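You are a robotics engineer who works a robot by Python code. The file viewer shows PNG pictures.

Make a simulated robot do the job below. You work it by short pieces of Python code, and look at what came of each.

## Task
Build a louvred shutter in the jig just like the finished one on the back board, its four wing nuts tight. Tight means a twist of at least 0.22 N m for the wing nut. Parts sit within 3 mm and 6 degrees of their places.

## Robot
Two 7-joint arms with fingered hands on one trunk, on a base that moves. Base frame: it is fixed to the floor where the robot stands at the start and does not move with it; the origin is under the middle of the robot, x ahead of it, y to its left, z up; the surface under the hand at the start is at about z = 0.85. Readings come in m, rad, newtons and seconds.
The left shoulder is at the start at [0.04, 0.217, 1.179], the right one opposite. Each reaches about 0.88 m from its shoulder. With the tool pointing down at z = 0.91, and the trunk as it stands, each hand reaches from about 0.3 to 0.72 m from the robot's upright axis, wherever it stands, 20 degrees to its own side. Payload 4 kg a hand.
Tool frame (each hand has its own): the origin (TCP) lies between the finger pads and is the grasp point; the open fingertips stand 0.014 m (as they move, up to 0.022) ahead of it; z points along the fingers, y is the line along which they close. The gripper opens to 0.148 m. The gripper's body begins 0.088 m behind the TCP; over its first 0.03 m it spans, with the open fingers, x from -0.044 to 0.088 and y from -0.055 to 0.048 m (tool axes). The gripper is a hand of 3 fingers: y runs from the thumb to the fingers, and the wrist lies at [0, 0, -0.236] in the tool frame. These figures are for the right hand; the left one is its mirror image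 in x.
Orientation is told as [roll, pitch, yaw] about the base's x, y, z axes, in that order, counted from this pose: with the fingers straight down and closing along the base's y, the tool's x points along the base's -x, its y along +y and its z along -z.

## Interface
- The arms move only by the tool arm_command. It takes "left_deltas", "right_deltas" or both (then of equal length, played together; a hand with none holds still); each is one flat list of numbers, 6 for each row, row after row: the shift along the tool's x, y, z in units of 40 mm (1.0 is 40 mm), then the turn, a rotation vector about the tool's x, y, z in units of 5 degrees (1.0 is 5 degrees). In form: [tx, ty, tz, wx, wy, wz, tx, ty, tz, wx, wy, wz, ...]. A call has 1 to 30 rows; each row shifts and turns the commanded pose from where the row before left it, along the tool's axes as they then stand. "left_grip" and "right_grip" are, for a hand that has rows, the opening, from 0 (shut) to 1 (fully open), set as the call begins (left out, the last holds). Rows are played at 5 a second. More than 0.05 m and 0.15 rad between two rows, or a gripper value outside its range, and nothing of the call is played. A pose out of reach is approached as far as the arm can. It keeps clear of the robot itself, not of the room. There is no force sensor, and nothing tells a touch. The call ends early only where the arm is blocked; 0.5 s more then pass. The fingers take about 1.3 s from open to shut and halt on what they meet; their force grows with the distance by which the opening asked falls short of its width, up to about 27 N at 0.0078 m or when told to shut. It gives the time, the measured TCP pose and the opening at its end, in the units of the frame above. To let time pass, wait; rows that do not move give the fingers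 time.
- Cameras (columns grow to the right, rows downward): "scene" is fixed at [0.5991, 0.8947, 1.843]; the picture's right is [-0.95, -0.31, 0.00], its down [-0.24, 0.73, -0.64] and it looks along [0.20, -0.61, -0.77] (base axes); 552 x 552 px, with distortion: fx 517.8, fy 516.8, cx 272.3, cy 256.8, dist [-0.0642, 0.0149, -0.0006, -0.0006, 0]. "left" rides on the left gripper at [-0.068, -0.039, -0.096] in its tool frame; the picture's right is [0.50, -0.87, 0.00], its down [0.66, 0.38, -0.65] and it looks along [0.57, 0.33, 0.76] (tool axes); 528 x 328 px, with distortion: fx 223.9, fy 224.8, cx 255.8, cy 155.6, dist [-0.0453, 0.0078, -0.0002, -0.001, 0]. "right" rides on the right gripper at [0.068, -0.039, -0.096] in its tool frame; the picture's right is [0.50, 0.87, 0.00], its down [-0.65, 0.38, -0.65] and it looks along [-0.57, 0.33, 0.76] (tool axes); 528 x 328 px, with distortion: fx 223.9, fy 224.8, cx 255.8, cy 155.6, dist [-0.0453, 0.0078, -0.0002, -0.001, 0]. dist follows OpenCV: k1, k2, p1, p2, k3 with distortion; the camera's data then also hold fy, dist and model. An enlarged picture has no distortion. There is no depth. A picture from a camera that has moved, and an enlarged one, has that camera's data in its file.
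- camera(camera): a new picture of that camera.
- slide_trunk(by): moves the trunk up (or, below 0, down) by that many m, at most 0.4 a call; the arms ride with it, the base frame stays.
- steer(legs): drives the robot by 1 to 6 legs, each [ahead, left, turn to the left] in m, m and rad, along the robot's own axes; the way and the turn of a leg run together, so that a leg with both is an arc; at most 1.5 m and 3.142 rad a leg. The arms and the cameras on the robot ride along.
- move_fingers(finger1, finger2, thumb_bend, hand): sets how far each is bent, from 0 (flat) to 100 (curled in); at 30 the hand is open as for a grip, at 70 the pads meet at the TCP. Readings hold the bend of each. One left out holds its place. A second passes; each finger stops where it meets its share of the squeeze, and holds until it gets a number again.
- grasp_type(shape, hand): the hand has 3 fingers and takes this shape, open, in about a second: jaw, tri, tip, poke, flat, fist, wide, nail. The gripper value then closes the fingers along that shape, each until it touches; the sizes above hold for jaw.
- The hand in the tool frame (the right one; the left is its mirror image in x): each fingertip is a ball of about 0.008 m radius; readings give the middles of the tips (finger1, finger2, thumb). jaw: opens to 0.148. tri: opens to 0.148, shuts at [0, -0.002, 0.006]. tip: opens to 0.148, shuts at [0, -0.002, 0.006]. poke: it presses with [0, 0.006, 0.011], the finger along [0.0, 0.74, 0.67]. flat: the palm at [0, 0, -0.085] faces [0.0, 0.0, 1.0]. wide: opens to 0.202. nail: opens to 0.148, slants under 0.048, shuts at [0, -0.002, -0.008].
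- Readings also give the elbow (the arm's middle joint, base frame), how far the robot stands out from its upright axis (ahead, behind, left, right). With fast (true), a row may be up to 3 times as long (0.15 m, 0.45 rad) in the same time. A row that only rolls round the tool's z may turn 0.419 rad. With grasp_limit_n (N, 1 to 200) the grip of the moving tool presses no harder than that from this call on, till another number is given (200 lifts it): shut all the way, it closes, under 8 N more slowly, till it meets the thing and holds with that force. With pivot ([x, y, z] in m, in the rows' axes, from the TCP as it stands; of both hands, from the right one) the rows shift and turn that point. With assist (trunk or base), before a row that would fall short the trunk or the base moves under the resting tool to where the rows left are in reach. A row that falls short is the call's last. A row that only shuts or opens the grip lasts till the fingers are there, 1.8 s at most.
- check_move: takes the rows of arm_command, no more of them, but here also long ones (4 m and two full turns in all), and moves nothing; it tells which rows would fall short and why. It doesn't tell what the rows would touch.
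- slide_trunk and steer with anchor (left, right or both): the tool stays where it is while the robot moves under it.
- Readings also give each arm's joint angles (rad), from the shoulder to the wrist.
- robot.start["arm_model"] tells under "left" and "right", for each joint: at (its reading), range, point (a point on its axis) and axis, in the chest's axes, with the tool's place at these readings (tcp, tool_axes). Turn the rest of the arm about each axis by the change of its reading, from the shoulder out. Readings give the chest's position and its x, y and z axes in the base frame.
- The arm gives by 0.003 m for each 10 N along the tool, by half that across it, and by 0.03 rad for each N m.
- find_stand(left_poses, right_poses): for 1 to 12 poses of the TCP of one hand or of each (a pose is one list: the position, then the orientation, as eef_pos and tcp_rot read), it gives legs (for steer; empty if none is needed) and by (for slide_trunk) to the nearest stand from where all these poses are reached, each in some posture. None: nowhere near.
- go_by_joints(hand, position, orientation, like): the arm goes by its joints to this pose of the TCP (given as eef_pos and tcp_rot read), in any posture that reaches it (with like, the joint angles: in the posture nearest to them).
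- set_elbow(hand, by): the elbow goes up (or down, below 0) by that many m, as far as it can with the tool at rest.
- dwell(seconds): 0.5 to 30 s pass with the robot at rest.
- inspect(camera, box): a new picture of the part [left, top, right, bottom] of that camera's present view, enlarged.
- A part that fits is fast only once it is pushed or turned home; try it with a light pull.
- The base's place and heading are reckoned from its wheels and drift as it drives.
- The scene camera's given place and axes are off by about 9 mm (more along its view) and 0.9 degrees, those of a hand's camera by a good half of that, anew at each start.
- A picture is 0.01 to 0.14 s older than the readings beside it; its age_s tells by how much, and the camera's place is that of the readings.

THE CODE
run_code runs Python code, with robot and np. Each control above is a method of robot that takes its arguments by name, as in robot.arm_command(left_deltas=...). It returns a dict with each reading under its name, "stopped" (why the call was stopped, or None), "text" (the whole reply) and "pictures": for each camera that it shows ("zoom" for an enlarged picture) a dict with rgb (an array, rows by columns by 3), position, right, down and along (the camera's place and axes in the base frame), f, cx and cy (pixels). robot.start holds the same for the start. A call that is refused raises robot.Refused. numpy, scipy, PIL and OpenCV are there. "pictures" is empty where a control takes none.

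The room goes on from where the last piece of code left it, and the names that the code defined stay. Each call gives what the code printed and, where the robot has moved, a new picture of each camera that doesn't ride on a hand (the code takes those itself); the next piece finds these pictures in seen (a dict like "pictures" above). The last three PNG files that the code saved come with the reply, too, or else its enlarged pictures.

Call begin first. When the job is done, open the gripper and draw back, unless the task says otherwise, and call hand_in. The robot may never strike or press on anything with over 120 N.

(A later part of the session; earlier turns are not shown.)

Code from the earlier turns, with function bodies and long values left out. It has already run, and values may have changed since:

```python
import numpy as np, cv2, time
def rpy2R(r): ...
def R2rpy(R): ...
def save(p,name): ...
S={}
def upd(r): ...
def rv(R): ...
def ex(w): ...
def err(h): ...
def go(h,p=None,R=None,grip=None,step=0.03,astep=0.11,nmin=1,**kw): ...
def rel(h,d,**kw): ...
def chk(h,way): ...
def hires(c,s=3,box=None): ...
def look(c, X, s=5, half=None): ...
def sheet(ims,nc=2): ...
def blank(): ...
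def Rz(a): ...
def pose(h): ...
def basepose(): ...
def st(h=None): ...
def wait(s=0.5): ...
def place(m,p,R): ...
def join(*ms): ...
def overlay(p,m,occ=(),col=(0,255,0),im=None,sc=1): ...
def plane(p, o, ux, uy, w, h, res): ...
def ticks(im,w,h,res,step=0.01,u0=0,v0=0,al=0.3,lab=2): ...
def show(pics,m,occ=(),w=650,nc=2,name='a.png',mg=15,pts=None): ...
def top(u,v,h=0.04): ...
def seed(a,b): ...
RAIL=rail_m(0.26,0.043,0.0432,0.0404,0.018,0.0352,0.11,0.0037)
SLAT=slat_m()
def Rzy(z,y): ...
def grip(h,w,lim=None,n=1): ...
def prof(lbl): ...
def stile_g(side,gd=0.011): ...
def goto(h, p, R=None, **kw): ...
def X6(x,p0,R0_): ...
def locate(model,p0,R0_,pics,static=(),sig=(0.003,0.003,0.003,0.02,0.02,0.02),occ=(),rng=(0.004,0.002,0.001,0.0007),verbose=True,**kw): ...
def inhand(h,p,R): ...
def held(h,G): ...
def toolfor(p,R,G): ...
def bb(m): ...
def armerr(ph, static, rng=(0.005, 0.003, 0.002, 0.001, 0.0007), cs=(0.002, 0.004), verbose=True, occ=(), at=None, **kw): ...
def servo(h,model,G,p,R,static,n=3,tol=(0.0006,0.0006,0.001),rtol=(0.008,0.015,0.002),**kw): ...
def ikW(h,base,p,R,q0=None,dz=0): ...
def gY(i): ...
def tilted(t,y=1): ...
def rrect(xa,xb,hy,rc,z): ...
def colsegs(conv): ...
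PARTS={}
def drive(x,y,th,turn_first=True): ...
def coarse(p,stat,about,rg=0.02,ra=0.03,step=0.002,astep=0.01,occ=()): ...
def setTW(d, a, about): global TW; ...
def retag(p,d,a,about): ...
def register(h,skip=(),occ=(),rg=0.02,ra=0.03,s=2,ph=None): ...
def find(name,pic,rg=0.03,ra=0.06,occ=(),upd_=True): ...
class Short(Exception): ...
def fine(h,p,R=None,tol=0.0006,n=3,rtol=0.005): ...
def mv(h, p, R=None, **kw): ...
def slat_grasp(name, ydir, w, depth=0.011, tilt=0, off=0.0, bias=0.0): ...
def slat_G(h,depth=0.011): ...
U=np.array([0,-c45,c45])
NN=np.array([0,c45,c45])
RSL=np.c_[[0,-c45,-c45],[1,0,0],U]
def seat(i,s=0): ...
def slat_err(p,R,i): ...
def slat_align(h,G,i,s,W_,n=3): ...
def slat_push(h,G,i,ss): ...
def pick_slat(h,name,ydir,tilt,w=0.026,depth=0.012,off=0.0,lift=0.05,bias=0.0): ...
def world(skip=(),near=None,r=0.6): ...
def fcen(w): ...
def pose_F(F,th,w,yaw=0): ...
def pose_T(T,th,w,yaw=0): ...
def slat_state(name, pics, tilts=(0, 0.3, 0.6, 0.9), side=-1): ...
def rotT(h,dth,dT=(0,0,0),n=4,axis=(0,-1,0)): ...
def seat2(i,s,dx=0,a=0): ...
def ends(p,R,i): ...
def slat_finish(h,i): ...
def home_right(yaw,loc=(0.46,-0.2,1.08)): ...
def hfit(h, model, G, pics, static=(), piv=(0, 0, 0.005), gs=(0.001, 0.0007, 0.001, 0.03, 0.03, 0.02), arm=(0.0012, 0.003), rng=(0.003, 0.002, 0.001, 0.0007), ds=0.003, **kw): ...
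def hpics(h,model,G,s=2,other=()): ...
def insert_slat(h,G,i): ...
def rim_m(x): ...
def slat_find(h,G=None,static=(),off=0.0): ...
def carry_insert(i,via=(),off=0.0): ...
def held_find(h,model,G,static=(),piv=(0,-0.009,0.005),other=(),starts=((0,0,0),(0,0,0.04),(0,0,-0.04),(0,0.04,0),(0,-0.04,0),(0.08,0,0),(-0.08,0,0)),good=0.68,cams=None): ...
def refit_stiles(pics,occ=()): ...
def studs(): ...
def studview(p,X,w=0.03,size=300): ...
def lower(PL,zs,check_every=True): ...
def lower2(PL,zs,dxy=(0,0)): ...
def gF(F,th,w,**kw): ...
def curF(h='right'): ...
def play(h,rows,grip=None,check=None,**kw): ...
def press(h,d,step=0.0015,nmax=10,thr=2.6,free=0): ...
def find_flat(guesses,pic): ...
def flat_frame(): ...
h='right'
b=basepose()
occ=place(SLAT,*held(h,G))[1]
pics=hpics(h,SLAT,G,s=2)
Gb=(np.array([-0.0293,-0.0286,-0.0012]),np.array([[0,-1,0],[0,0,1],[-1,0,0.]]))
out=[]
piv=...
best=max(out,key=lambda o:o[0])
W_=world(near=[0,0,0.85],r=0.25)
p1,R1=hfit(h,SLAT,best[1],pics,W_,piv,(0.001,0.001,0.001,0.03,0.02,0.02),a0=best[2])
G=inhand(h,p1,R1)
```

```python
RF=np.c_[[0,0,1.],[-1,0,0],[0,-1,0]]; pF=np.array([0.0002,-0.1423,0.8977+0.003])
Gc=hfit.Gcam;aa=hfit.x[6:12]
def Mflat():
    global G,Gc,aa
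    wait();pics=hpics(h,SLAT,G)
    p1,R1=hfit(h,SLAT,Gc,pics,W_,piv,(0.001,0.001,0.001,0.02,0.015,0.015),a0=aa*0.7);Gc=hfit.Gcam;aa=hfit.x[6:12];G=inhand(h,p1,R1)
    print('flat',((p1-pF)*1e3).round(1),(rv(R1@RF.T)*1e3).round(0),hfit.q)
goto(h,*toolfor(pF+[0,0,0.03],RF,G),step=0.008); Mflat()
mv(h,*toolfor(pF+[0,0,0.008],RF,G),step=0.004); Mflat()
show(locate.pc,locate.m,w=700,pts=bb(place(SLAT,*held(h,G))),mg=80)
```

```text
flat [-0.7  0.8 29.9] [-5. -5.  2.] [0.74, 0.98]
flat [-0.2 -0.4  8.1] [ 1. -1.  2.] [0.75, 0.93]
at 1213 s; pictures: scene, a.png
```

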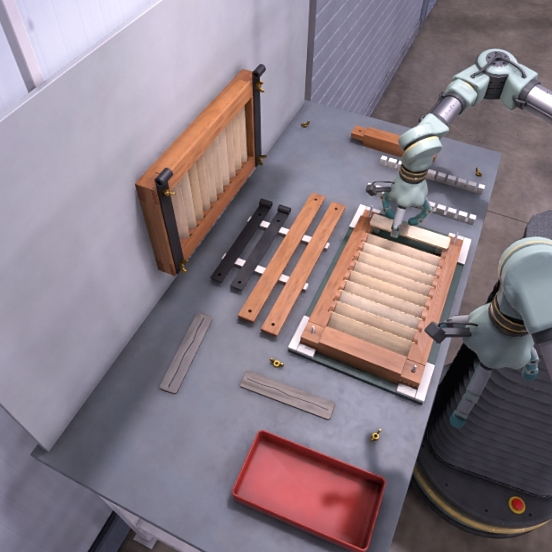

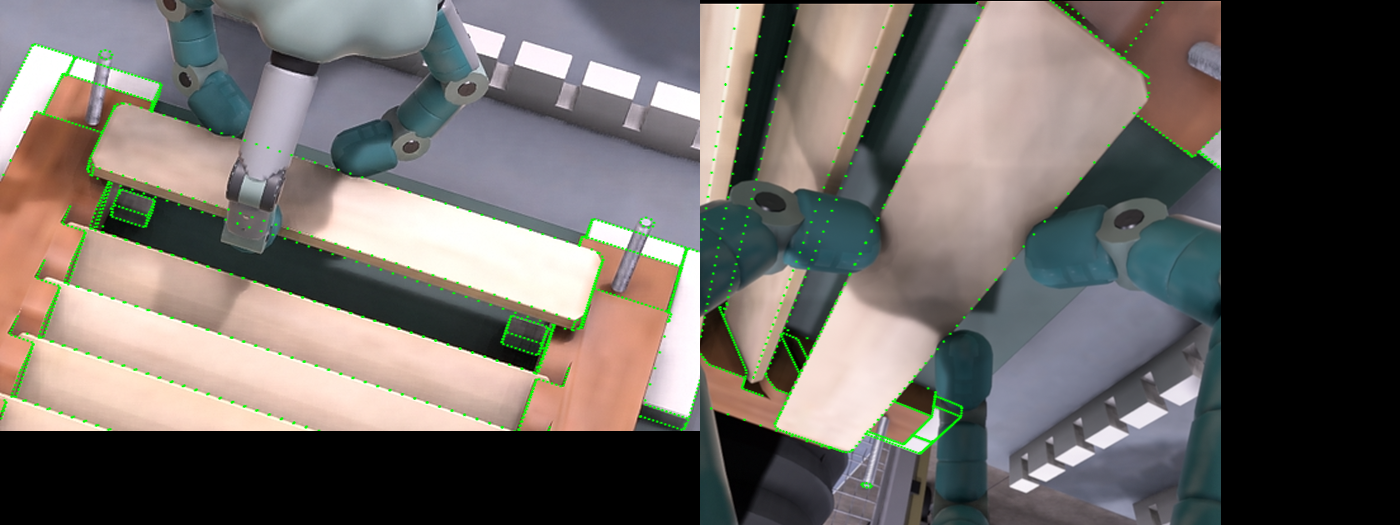

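```python
pt,_=toolfor(pF+[0,0.0005,0.0005],RF,G); mv(h,pt,step=0.002,check=False); Mflat()
grip(h,0.051); wait(); print(S['right_opening'],S['right_fingertips'],err(h))
z1=look('scene',bb(place(SLAT,pF,RF)),5,25)
rel(h,[0,0,0.03],step=0.005); rel(h,[0,0,0.04],step=0.015); wait()
z=look('scene',bb(place(SLAT,pF,RF)),5,25);ph=hires(h,2)
p1,R1=locate(SLAT,pF,RF,[z,ph],W_,sig=(.003,.003,.001,.02,.01,.02))
PARTS['flat']=(SLAT,p1,R1)
show(locate.pc,locate.m,w=700,pts=bb(place(SLAT,p1,R1)),mg=80); save(z1,'b.png')
```

```text
flat [0.8 0.8 0.4] [1. 0. 2.] [0.82, 0.99]
0.0514 [[0.0297, 0.0173, -0.0063], [-0.0287, 0.0177, -0.0061], [-0.0003, -0.033, -0.0058]] (array([ 0.6642,  0.6866, -0.6595]), array([-0.5442, -1.8205,  3.4743]))
loc [ 0.0011 -0.1424  0.9007] rot [ 1.2122 -1.2045  1.217 ] d [ 0.9 -0.1  0.  -2.7 -1.2  7.6] sd [0.1 0.1 0.2 5.8 2.1 1.5] [(1137, 894), (791, 610)] [[-0.1, 0.1, -0.9]]
at 1220 s; pictures: scene, a.png, b.png
```

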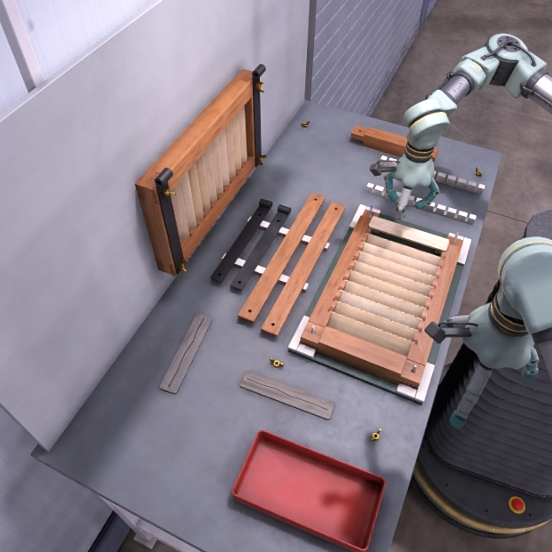

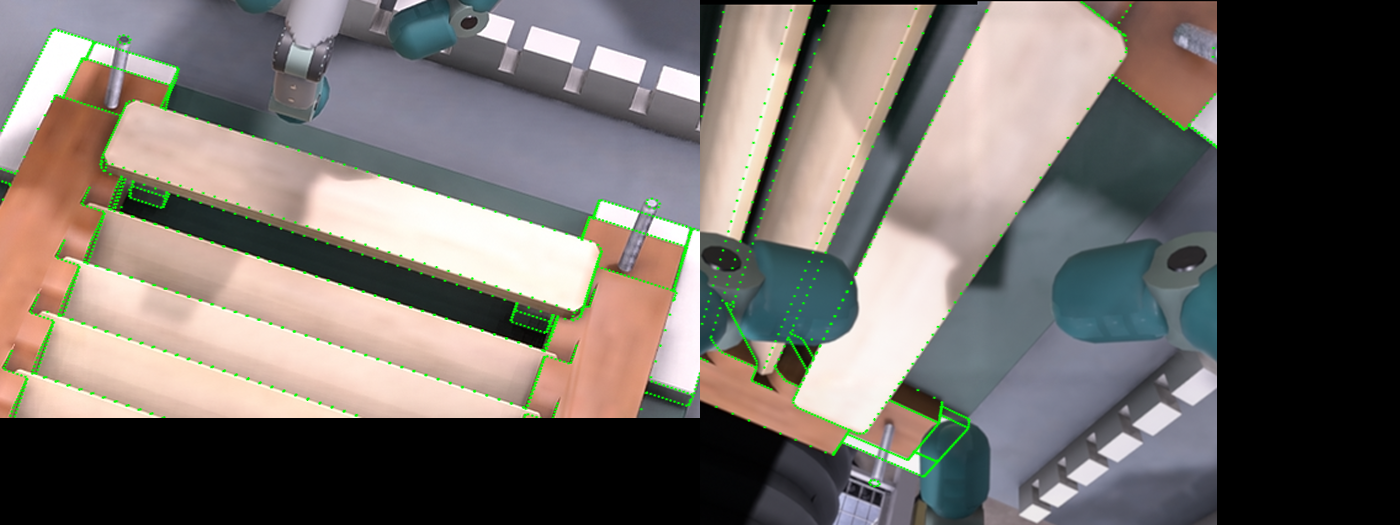

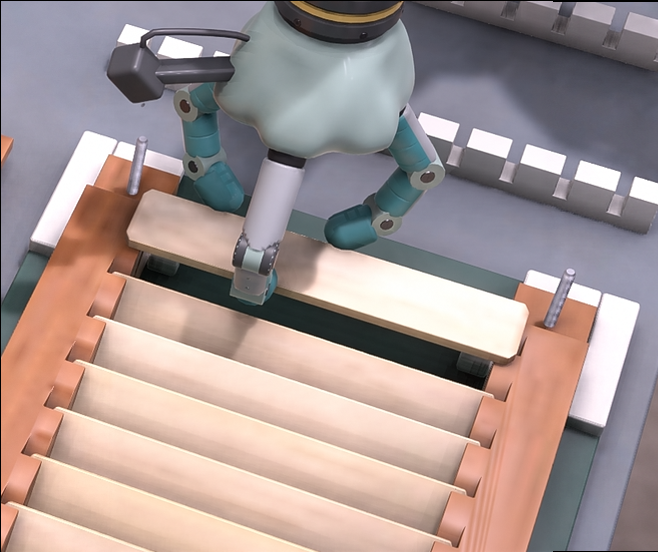

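```python
go(h,[0.0,-0.23,1.0],step=0.02)
upd(robot.grasp_type(shape='jaw',hand='right')); grip(h,0.022,lim=10); wait(); print(S['right_fingertips'],S['right_opening'])
ph=hires(h,2); pt,Rt=pose(h)
# thumb plane, side face at x=+0.008
im1=ticks(plane(ph,pt+Rt@[0.008,-0.03,-0.035],-Rt[:,1],-Rt[:,2],0.1,0.12,0.0002),0.1,0.12,0.0002,u0=0.03,v0=0.035)
a=np.radians(30);rd=np.array([np.cos(a),np.sin(a),0]);nd=np.array([np.sin(a),-np.cos(a),0])
im2=ticks(plane(ph,pt+Rt@(rd*0.03+nd*0.008+[0,0,-0.035]),Rt@rd,-Rt[:,2],0.1,0.12,0.0002),0.1,0.12,0.0002,u0=0.03,v0=0.035)
save(sheet([im1,im2]),'a.png'); save(ph,'b.png')
```

```text
[[0.0172, 0.0097, 0.0056], [-0.0155, 0.0094, 0.0061], [0.0008, -0.0186, 0.0055]] 0.0206
at 1226 s; pictures: scene, a.png, b.png
```

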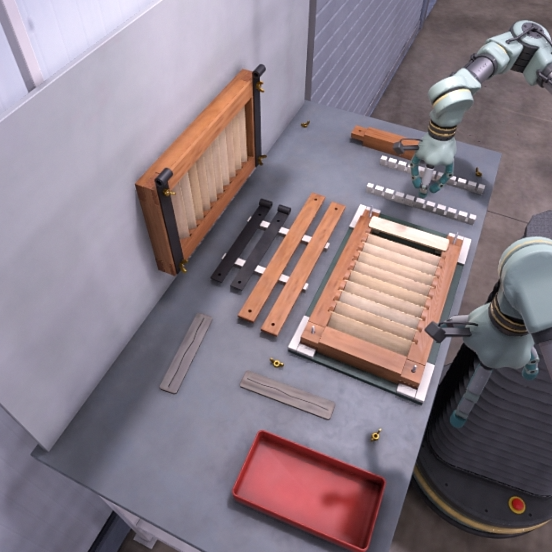

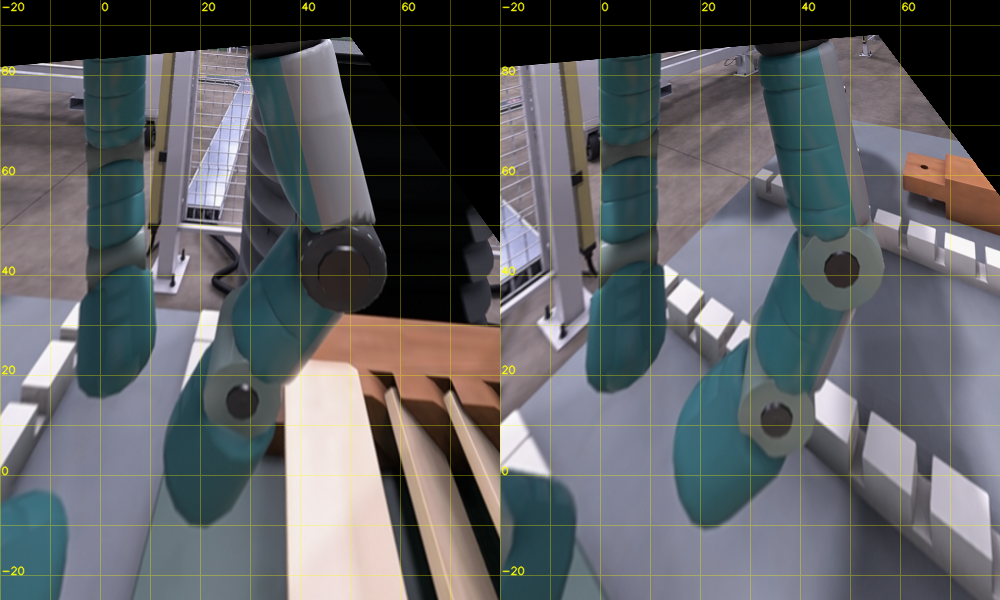

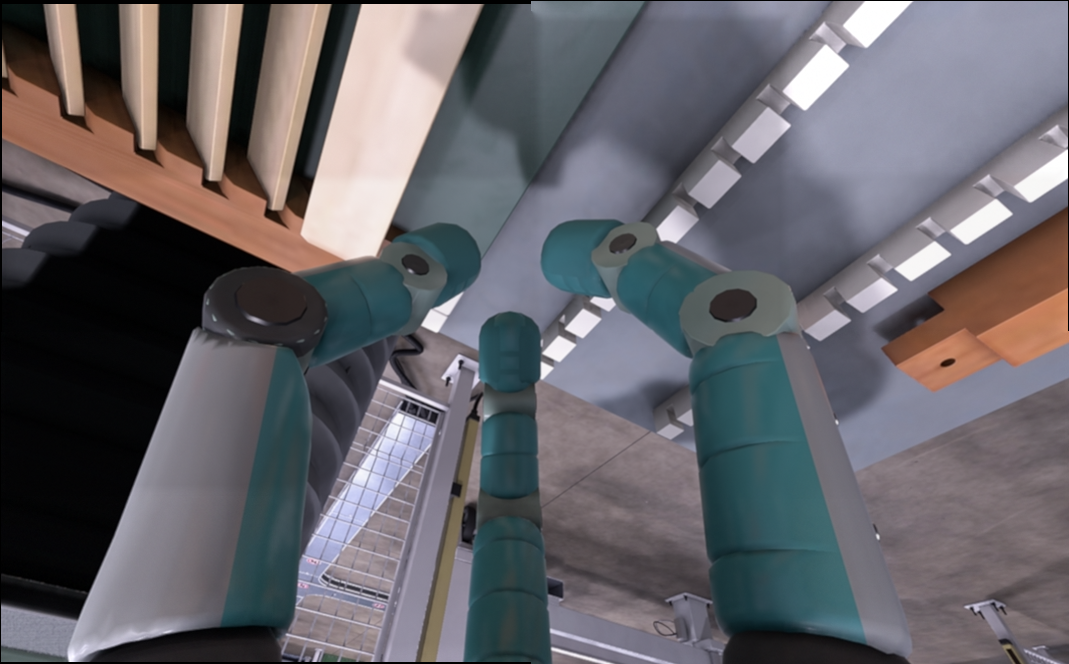

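```python
def sideR(t): return rpy2R([-t,0,np.pi])
w_=0.030;r_=w_/2+0.008
def sidep(M,t): return np.array(M)-sideR(t)@np.array([0,-r_/4,0.006])
Mg=np.array([0.001,-0.1817+0.013,0.9007])
print(chk(h,[(sidep(Mg+[0,-0.03,0.06],1.0),sideR(1.0)),(sidep(Mg+[0,-0.03,0.0],1.0),sideR(1.0)),(sidep(Mg,1.2),sideR(1.2))]))
go(h,sidep(Mg+[0,-0.035,0.07],1.0),sideR(1.0),grip=w_/0.148,step=0.02); st(h)
goto(h,sidep(Mg+[0,-0.032,0.015],1.0),sideR(1.0),step=0.01); wait(); st(h)
ph=hires(h,2); d,_=armerr(ph,world(near=Mg,r=0.3))
save(overlay(armerr.p,join(*world(near=Mg,r=0.3))),'a.png'); save(look('scene',Mg,4,70),'b.png')
```

```text
every row is in reach
right fingertips at the last pose, as now bent (base frame): [[0.593, -0.017, 0.886], [0.561, -0.014, 0.886], [0.577, -0.005, 0.912]]
right [ 0.0001 -0.2144  0.9694] [-1.001  0.    -3.138] open 0.0282 err [-0.9 -2.5  0.3] [1. 0. 3.] q [ 1.24  1.14 -1.41  1.93 -1.15  0.97 -1.36] elb [-0.2  -0.6   1.12]
right [ 0.0016 -0.2075  0.9147] [-0.998 -0.001 -3.138] open 0.0282 err [0.4 0.1 0.2] [-2.  1.  3.] q [ 1.16  1.1  -1.46  1.88 -1.13  0.89 -1.44] elb [-0.2  -0.59  1.11]
armerr mm [-0.7  0.7 -0.2] mrad [ 1.9 -1.9 -1.4] sd [0.2 0.1 0.2 0.4 0.9 0.6] [(996, 672)]
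at 1232 s; pictures: scene, a.png, b.png
```

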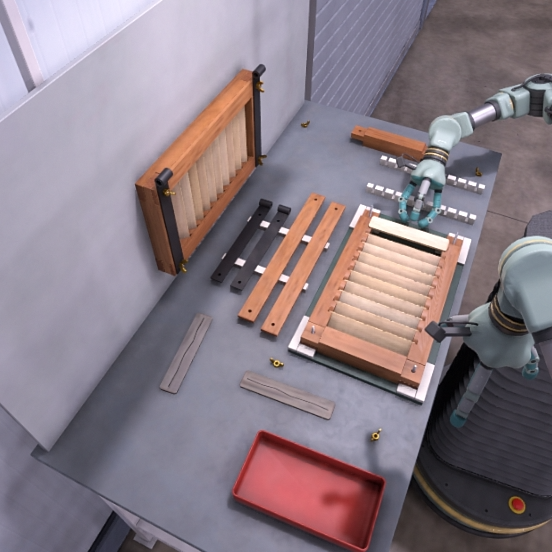

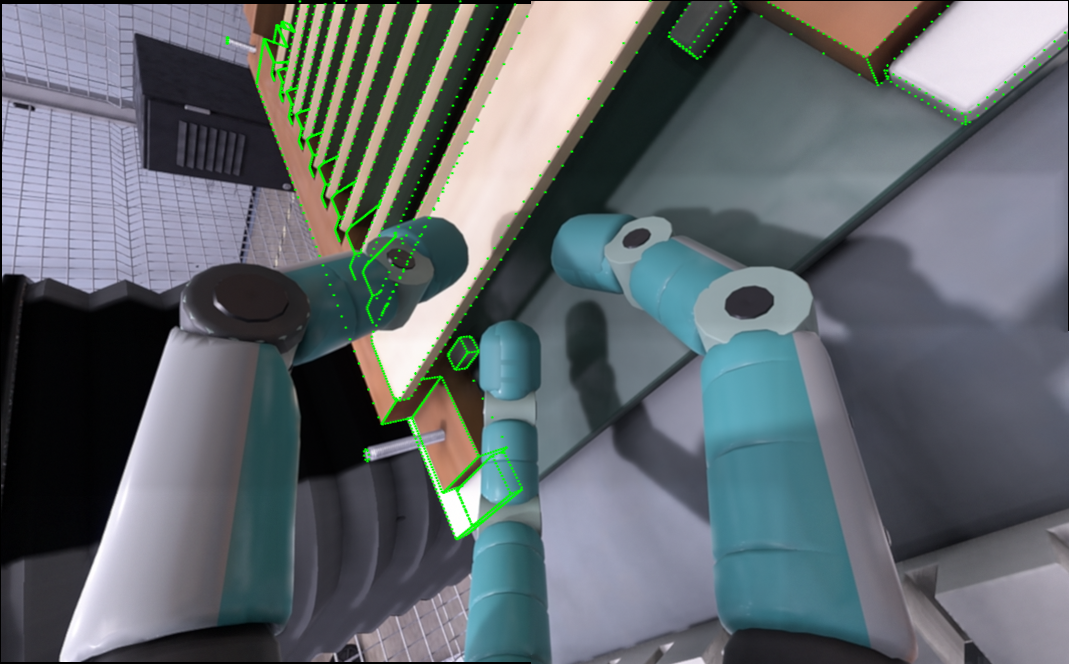

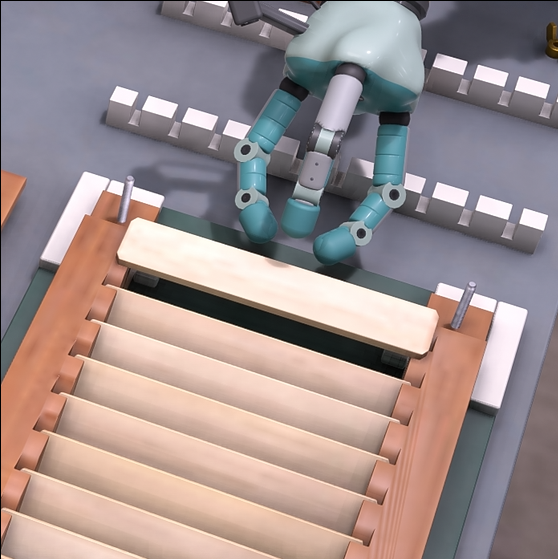

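```python
w_=0.036;r_=w_/2+0.008
grip(h,w_+0.001)
goto(h,sidep(Mg+[0,-0.028,0.002],1.15),sideR(1.15),step=0.005); st(h)
mv(h,sidep(Mg+[0,-0.014,0.001],1.2),sideR(1.2),step=0.004); st(h)
T=np.array(S['right_fingertips']);pt,Rt=pose(h);print(pt+T@Rt.T)
save(hires(h,2),'a.png'); save(look('scene',Mg,5,55),'b.png')
```

```text
right [ 0.0002 -0.2056  0.8988] [-1.147  0.002  3.135] open 0.0354 err [-0.4 -0.4 -0.5] [-2. -3. -1.] q [ 0.98  1.09 -1.36  1.8  -0.94  0.88 -1.7 ] elb [-0.22 -0.59  1.07]
right [ 0.0025 -0.1892  0.898 ] [-1.202 -0.003 -3.137] open 0.0354 err [ 1.1  1.  -0.3] [0. 0. 4.] q [ 0.94  1.04 -1.33  1.78 -0.89  0.88 -1.75] elb [-0.21 -0.58  1.06]
[[ 0.0253 -0.188   0.8834]
 [-0.0208 -0.1885  0.8837]
 [ 0.0022 -0.1733  0.9204]]
at 1237 s; pictures: scene, a.png, b.png
```

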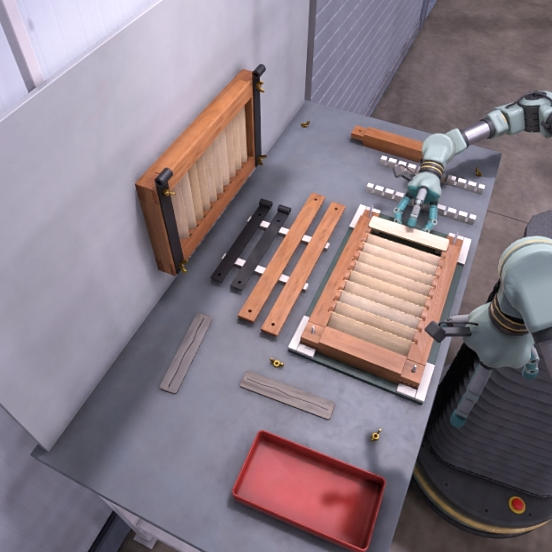

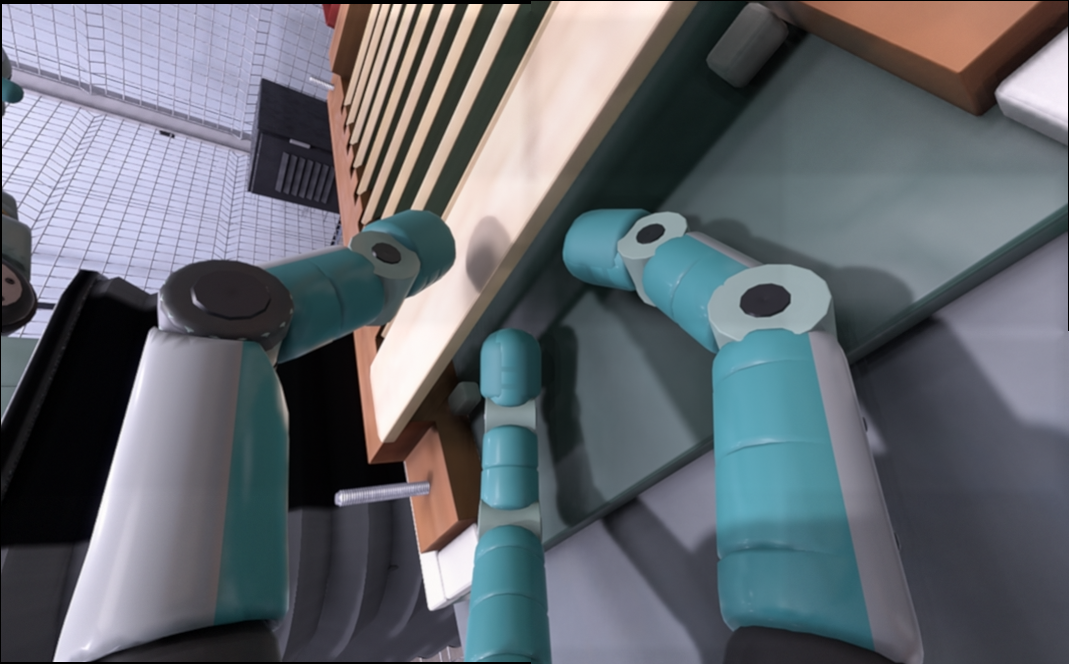

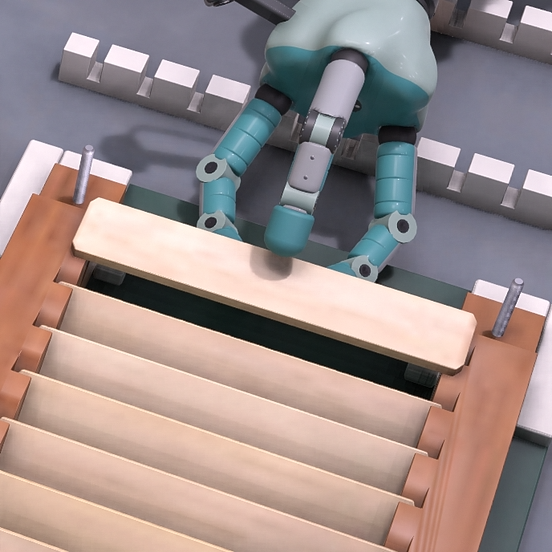

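```python
pg=sidep(Mg+[0.0003,-0.0015,0.003],1.2)
mv(h,pg,step=0.004,check=False); st(h)
grip(h,0,lim=10); wait(1.0); print(S['right_opening'],S['right_fingertips'],err(h))
z1=look('scene',Mg,5,55)
rel(h,[0,0,0.012],step=0.003,check=False); rel(h,[0,-0.005,0.025],step=0.006); wait()
print(S['right_opening'],S['right_fingertips'])
PARTS.pop('flat',None)
G=slat_find(h,None,world(near=[0,0,0.85],r=0.2),0.0)
show(locate.pc,locate.m,w=700,pts=bb(place(SLAT,*held(h,G))),mg=80); save(z1,'b.png')
```

```text
right [ 0.0013 -0.1793  0.8999] [-1.2   -0.003 -3.137] open 0.0354 err [ 1.  -0.1 -0.2] [-2.  0.  4.] q [ 0.95  1.03 -1.33  1.8  -0.91  0.84 -1.71] elb [-0.2  -0.58  1.06]
0.0047 [[0.0056, 0.0049, 0.0058], [-0.006, 0.005, 0.005], [-0.0004, -0.0137, 0.0061]] (array([ 1.6228, -0.2863, -0.8875]), array([2.188 , 0.1693, 3.5357]))
0.0054 [[0.0053, 0.004, 0.0054], [-0.0059, 0.0041, 0.0049], [-0.0004, -0.0137, 0.0061]]
slat_find 0.83 [0.94, 0.67] [ 0.0007 -0.0051  0.0346] [ 0.0183 -0.0013  0.0018]
at 1244 s; pictures: scene, a.png, b.png
```

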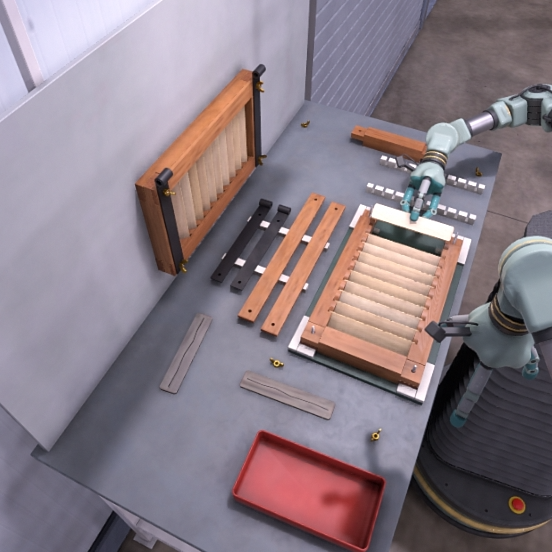

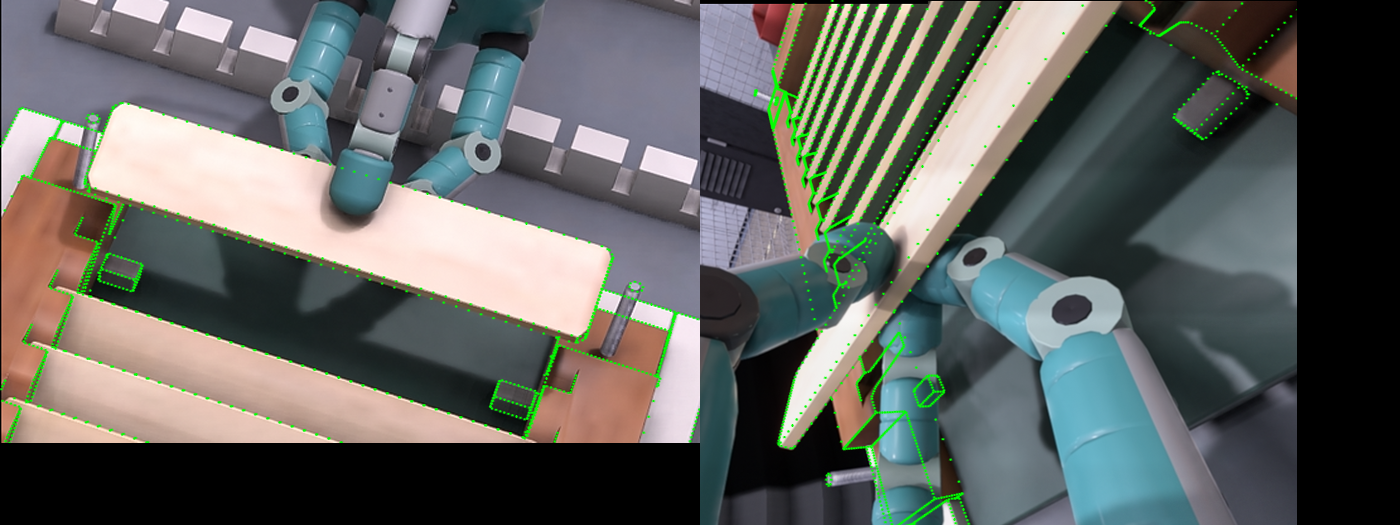

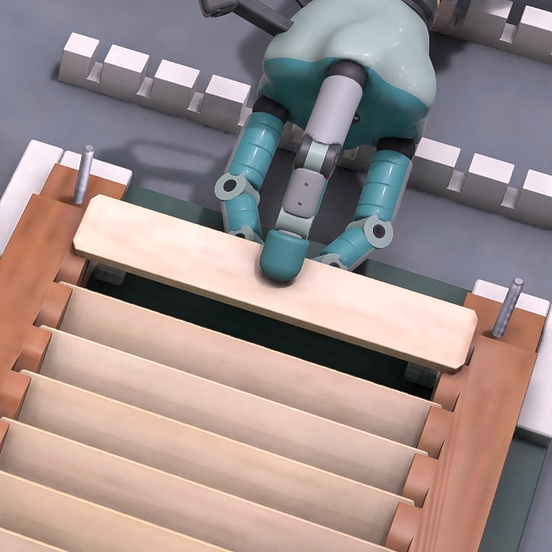

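```python
rel(h,[0,-0.01,0.015],step=0.01)
ok=carry_insert(9); print(ok)
```

```text
slat_find 0.82 [0.89, 0.83] [ 0.001  -0.0045  0.0345] [ 0.0072 -0.0048  0.0015]
right [-0.0006 -0.2022  0.9342] [-0.778  0.005 -3.138] open 0.0048 err [ 1.6 -0.2  0.3] [-0. -1.  4.] q [ 1.36  1.06 -1.55  1.99 -1.46  0.99 -1.08] elb [-0.18 -0.59  1.14]
  meas X -0.8  n -0.2 0.4  s 64.1 63.2 roll 2 [0.87, 0.84]
  meas X -1.0  n -0.7 0.1  s 56.6 55.6 roll 1 [0.88, 0.84]
  meas X 0.1  n 0.2 0.9  s 52.0 51.0 roll 4 [0.87, 0.84]
  read X -1.7  n -0.5 0.2  s 38.9 37.9 roll 4
  meas X 1.5  n 0.4 0.1  s 31.8 31.0 roll 2 [0.91, 0.68]
final X -0.0  n 0.2 0.2  s 0.2 0.2 roll 19 [(1026, 848), (1087, 789)]
True
at 1259 s; pictures: scene, b.png
```

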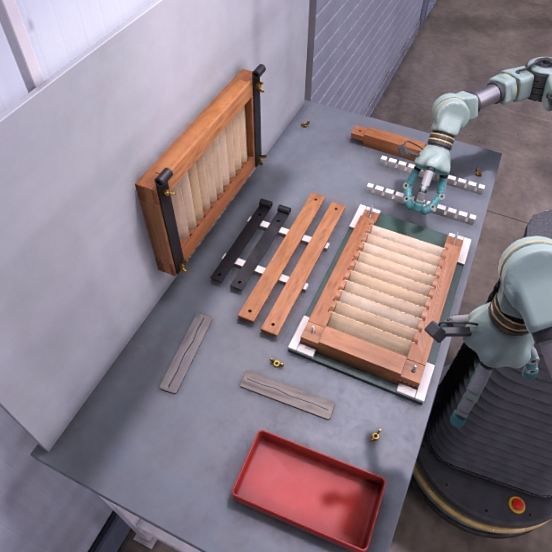

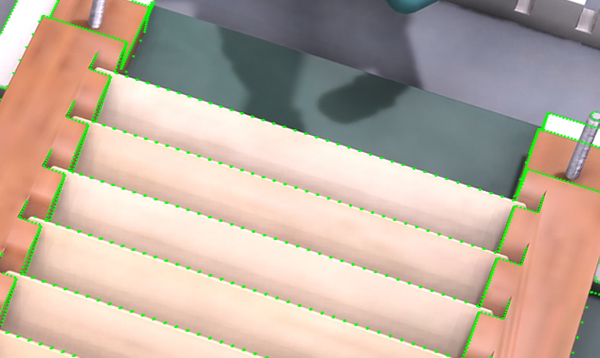

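```python
go(h,[0.03,-0.3,1.03],[0,0,np.pi],step=0.025); st(h)
import linecache
ks=[k for k in linecache.cache if str(k).startswith('code')]
print(ks[-5:],len(ks))
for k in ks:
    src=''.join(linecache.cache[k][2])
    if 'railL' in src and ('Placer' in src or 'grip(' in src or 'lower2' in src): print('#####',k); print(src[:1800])
blank()
```

```text
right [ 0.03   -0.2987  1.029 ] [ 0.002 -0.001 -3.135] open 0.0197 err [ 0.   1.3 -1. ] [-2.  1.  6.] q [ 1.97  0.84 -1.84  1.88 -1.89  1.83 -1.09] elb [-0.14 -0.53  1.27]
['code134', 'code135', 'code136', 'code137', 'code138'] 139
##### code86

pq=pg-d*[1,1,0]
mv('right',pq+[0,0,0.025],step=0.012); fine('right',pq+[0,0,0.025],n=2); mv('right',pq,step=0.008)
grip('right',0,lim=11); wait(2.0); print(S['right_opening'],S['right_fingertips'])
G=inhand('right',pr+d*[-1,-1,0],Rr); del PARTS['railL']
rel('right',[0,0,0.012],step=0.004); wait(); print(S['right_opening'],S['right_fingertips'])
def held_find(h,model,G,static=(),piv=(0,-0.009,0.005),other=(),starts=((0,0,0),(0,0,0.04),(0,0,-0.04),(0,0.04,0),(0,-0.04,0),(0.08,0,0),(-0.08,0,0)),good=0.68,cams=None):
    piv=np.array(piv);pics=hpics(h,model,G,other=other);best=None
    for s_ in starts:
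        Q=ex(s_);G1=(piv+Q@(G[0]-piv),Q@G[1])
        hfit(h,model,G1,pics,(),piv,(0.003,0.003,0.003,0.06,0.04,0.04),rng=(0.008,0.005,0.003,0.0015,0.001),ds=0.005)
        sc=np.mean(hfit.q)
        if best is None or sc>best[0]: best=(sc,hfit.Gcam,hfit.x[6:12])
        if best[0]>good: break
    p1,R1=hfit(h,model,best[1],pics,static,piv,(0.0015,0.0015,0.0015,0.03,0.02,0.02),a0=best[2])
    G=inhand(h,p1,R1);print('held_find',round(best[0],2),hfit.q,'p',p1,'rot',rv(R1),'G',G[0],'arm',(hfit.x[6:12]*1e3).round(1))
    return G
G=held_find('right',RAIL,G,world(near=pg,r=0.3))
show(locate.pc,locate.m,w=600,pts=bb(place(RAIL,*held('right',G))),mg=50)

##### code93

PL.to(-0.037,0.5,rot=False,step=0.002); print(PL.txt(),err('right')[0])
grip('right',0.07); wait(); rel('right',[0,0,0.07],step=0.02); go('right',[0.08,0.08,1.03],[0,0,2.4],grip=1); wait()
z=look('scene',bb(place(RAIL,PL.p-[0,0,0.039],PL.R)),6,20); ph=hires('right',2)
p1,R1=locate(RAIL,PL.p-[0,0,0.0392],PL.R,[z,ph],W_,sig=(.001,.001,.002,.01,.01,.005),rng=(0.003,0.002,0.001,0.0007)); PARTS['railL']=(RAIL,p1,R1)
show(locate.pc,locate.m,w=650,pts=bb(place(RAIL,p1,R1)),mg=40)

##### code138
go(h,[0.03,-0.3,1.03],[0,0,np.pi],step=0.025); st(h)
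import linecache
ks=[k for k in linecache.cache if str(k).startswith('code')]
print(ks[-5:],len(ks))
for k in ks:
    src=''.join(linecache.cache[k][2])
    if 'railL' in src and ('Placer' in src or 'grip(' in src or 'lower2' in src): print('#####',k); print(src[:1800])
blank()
at 1262 s; pictures: scene, z.png
```

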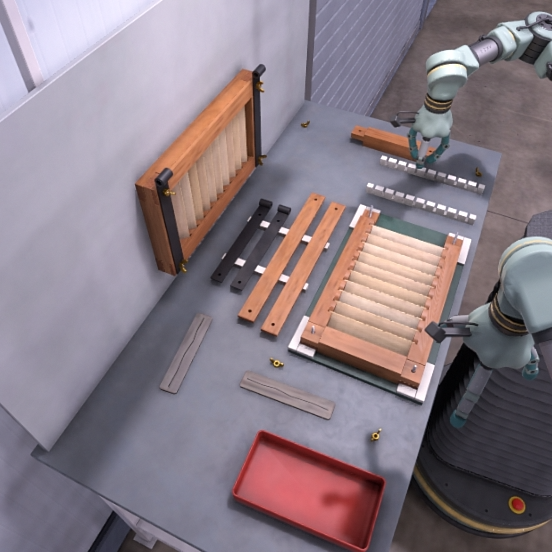

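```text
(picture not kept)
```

```python
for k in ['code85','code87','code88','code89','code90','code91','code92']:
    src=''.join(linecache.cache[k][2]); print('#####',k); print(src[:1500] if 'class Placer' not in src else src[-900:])
print(studs()); print(bb(RAIL).min(0),bb(RAIL).max(0), np.unique(bb(RAIL)[:,2].round(4)),[ (v.min(0),v.max(0)) for v in RAIL[1]])
```

```text
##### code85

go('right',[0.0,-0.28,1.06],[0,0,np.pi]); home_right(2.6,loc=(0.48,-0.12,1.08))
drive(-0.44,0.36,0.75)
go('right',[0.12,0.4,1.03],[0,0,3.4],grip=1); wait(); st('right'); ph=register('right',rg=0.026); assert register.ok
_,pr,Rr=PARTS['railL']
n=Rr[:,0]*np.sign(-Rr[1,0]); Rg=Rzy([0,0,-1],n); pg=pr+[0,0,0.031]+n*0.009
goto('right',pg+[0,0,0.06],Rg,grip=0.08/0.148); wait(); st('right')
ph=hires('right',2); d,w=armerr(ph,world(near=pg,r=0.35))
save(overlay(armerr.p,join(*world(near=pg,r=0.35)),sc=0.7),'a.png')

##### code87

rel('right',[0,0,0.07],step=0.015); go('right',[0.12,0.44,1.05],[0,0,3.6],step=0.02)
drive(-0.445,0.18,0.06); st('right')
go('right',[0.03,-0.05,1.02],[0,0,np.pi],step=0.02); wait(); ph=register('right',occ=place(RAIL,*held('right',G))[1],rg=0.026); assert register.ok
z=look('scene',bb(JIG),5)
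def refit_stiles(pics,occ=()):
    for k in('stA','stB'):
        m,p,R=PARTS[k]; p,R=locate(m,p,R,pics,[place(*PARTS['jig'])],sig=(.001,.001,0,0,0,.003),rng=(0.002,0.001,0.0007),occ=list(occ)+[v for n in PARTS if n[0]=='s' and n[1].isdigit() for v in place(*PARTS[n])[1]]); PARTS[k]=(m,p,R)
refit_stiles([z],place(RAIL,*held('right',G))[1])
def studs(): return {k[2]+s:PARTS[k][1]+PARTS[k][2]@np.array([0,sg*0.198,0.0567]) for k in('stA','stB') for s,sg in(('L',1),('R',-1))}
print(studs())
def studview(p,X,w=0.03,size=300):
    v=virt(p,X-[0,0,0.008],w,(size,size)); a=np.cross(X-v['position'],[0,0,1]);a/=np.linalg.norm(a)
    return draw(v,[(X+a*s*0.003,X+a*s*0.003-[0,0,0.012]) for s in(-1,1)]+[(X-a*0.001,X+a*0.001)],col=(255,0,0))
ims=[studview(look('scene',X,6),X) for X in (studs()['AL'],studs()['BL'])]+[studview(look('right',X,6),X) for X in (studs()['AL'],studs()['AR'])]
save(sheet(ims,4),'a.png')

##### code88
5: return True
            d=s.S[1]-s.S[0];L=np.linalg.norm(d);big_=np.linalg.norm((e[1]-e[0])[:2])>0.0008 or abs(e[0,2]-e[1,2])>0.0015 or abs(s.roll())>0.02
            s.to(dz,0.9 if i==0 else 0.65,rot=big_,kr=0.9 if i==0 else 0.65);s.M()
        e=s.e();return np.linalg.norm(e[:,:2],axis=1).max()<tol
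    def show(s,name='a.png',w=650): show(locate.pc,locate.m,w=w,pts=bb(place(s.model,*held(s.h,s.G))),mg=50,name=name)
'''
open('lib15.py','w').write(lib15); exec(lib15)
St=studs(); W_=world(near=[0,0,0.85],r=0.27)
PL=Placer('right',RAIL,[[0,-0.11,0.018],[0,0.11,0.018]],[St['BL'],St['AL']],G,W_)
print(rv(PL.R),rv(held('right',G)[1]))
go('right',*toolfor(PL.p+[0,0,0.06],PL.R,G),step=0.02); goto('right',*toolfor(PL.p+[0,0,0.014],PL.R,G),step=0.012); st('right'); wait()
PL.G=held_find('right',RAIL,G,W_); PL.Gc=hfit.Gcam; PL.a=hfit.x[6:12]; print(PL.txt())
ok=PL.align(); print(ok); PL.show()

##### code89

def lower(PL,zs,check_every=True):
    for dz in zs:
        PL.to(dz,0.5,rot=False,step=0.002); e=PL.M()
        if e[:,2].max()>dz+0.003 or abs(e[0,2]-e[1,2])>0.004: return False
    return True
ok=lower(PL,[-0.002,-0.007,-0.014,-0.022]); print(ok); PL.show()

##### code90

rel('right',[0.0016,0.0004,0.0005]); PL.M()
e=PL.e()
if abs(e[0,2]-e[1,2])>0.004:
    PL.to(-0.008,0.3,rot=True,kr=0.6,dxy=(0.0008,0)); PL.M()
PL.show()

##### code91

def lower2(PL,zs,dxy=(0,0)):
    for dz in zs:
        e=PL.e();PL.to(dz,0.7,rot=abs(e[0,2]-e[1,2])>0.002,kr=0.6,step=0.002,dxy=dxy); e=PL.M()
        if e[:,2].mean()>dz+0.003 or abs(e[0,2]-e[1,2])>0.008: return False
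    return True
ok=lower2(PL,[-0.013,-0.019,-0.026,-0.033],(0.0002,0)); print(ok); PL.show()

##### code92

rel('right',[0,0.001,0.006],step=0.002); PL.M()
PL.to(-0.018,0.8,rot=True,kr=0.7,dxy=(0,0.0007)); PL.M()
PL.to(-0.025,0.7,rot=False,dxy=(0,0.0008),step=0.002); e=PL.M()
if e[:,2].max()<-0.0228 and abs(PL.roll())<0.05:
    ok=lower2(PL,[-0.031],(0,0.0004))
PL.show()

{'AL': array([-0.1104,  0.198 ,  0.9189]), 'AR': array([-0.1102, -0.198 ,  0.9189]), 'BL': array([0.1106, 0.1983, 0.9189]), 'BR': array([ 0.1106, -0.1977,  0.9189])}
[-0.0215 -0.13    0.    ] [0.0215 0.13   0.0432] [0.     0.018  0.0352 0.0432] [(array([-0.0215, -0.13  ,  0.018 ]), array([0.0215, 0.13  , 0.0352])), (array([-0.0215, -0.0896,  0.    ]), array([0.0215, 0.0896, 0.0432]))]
at 1262 s; pictures: none, as the robot has not moved
```

```python
go(h,[0.03,-0.25,1.05],[0,0,np.pi],grip=0.08/0.148,step=0.025)
drive(-0.45,-0.3,0.14)
go(h,[0.05,-0.3,1.03],[0,0,np.pi],step=0.025); wait()
ph=register(h,rg=0.026); print(register.ok)
_,pr,Rr=PARTS['railR']
n=Rr[:,0]*np.sign(-Rr[1,0]); Rg=Rzy([0,0,-1],n); pg=pr+[0,0,0.036]+n*0.009
goto(h,pg+[0,0,0.07],Rg,step=0.025); wait(); st(h)
ph=hires(h,2); z=look('scene',bb(place(*PARTS['railR'])),6,20)
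p1,R1=locate(RAIL,pr,Rr,[z],sig=(.003,.003,0,0,0,.02)); 
p2,R2=locate(RAIL,pr,Rr,[ph],sig=(.003,.003,0,0,0,.02)); 
d,w=armerr(ph,[place(RAIL,p1,R1)]+world(skip=['railR'],near=pg,r=0.45))
save(sheet([overlay(z,place(RAIL,p1,R1)),overlay(armerr.p,place(RAIL,p1,R1),sc=0.7)]),'a.png')
```

```text
drive None [-0.448  -0.3111  0.1521]
register: shift mm [-0.7  3.6] turn mrad 1.3 dz 0.6 tilt [-0.6  0.3] score 10.05/8.66 [(584, 428)] base [-0.4487 -0.3079  0.1554]
True
right [ 0.1383 -0.5356  0.9561] [-0.003 -0.001  3.117] open 0.0797 err [-1.1  1.3  1.1] [-1.  0. -5.] q [ 1.8   0.81 -1.91  1.51 -1.91  1.69 -1.25] elb [-0.08 -0.72  1.23]
loc [ 0.1404 -0.5257  0.85  ] rot [-0.     -0.     -1.5921] d [ 0.1 -0.1  0.   0.   0.  -0. ] sd [0.1 0.1 0.  0.  0.  0.9] [(346, 337)] []
loc [ 0.1399 -0.5253  0.85  ] rot [-0.     -0.     -1.5936] d [-0.4  0.3  0.   0.   0.  -1.5] sd [1.2 1.1 0.  0.  0.  3.2] [(192, 153)] [[0.0, -0.0, 0.4]]
armerr mm [ 0.5 -0.5  0.6] mrad [-2.5  0.8  1.4] sd [0.9 0.6 0.6 2.9 3.  1.3] [(192, 153)]
at 1273 s; pictures: scene, a.png
```

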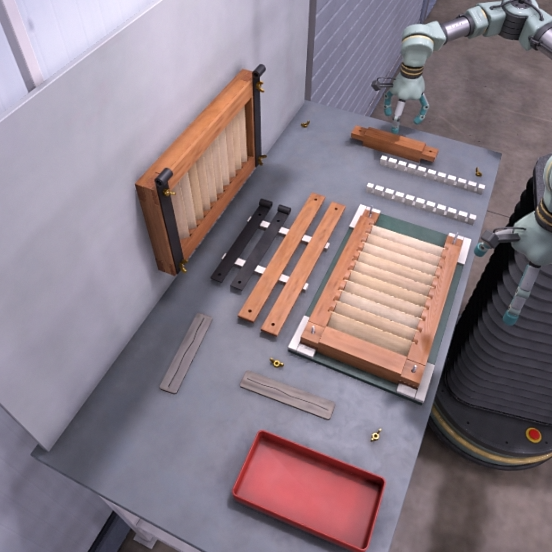

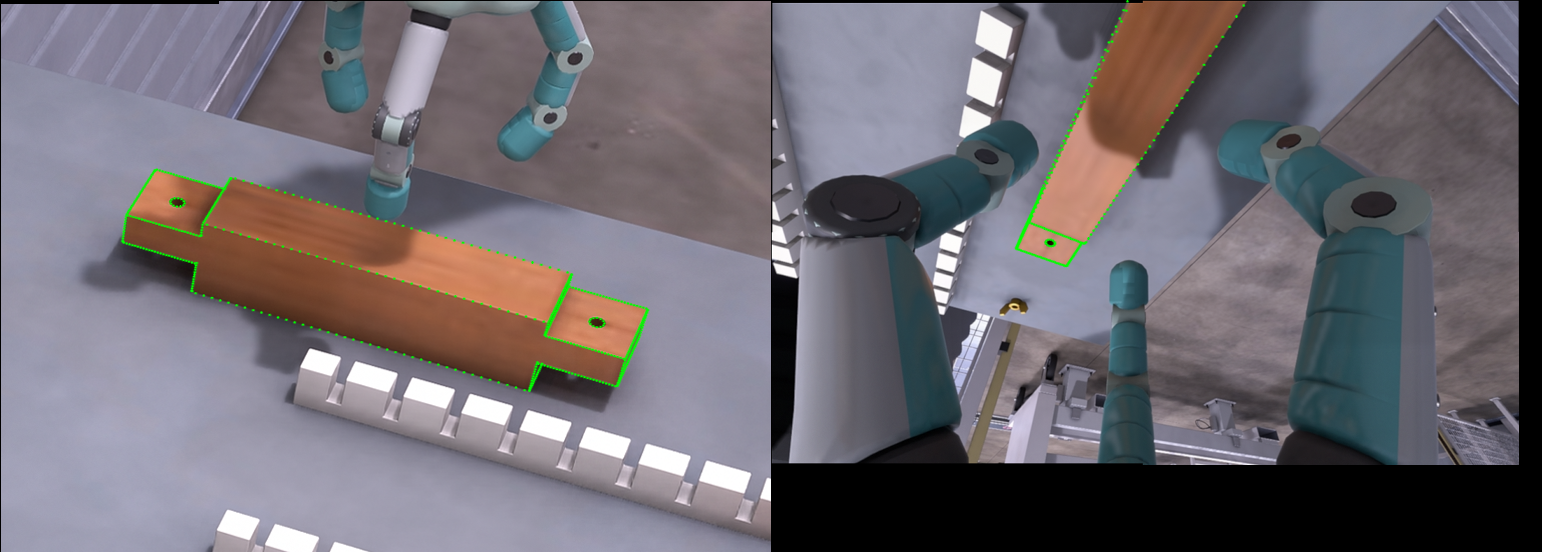

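```python
pg=pr+[0,0,0.035]+n*0.009; pq=pg-d*[1,1,0]
mv(h,pq+[0,0,0.025],step=0.012); fine(h,pq+[0,0,0.025],n=2); mv(h,pq,step=0.008)
grip(h,0,lim=11); wait(2.0); print(S['right_opening'],S['right_fingertips'])
G=inhand(h,pr+d*[-1,-1,0],Rr); del PARTS['railR']
rel(h,[0,0,0.012],step=0.004); wait(); print(S['right_opening'],S['right_fingertips'])
G=held_find(h,RAIL,G,world(near=pg,r=0.3))
show(locate.pc,locate.m,w=600,pts=bb(place(RAIL,*held(h,G))),mg=50)
```

```text
0.0522 [[0.0229, 0.0139, 0.0044], [-0.0189, 0.0136, 0.0039], [0.0, -0.0401, 0.0065]]
0.0522 [[0.0229, 0.0139, 0.0044], [-0.0189, 0.0136, 0.0039], [0.0, -0.0401, 0.0065]]
held_find 0.96 [0.95, 0.96] p [ 0.1403 -0.5238  0.8609] rot [-0.0125 -0.0068 -1.5919] G [-0.0006 -0.0115  0.0369] arm [-2.1 -1.2 -0.6  1.5  2.4  0.1]
at 1282 s; pictures: scene, a.png
```

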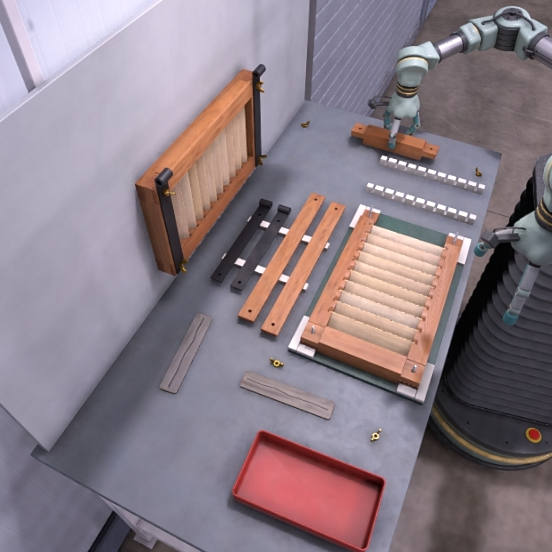

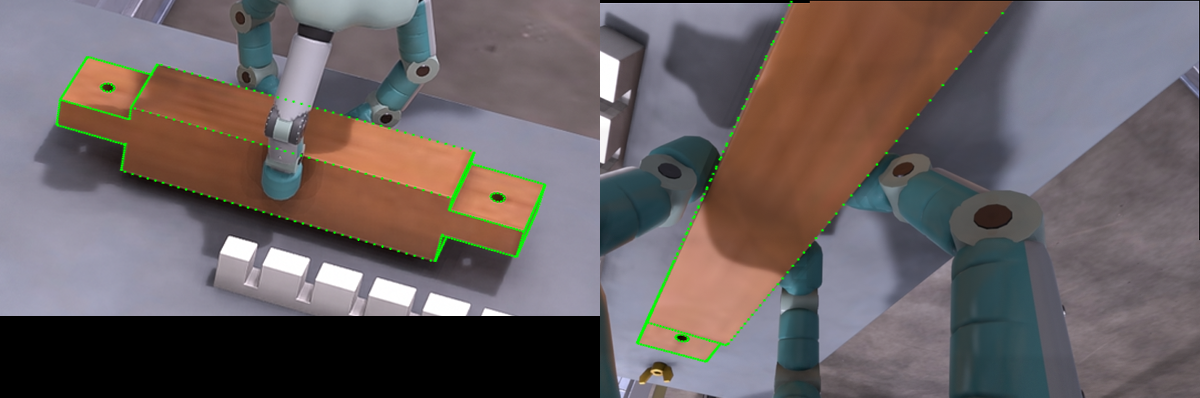

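```python
rel(h,[0,0,0.10],step=0.015)
St=studs(); W_=world(near=[0,0,0.85],r=0.27)
PL=Placer(h,RAIL,[[0,-0.11,0.018],[0,0.11,0.018]],[St['AR'],St['BR']],G,W_)
print(rv(PL.R),rv(held(h,G)[1]))
go(h,*toolfor(PL.p+[0,0,0.06],PL.R,G),step=0.02); goto(h,*toolfor(PL.p+[0,0,0.014],PL.R,G),step=0.012); st(h); wait()
PL.G=held_find(h,RAIL,G,W_); PL.Gc=hfit.Gcam; PL.a=hfit.x[6:12]; print(PL.txt())
ok=PL.align(); print(ok); PL.show()
```

```text
[ 0.      0.     -1.5693] [-0.0125 -0.0068 -1.5919]
right [ 0.0026 -0.2105  0.9516] [-0.015  0.     3.141] open 0.0522 err [1.9 0.6 0.2] [-0.  2.  1.] q [ 1.72  0.17 -1.73  1.68 -1.96  1.69 -0.45] elb [-0.01 -0.49  1.23]
held_find 0.94 [0.95, 0.94] p [ 0.0018 -0.1973  0.9167] rot [-0.0139  0.0074 -1.5754] G [-0.0008 -0.0126  0.035 ] arm [ 0.1 -0.8 -0.7  5.5 -1.5 -2. ]
holes mm [[1.9, 1.3, 17.3], [1.8, -0.1, 14.3]] roll -4
  meas holes mm [[-1.4, -0.4, 3.2], [-1.4, 2.0, 5.1]] roll 3 [0.95, 0.96] z-err 1.8
  meas holes mm [[-0.7, 0.7, 2.6], [-0.7, -0.7, 2.6]] roll -3 [0.96, 0.94] z-err 1.5
  meas holes mm [[0.0, 0.8, 4.4], [0.0, -0.7, 2.9]] roll 3 [0.94, 0.95] z-err 1.1
  meas holes mm [[-0.3, -1.3, 2.6], [-0.3, 0.8, 3.4]] roll -2 [0.96, 0.98] z-err 1.8
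  meas holes mm [[-0.1, 0.9, 3.3], [-0.1, 1.1, 3.2]] roll 3 [0.93, 0.94] z-err 2.8
  meas holes mm [[-0.1, -0.9, 2.0], [-0.1, -1.8, 0.7]] roll 2 [0.96, 0.93] z-err 1.1
False
at 1299 s; pictures: scene, a.png
```

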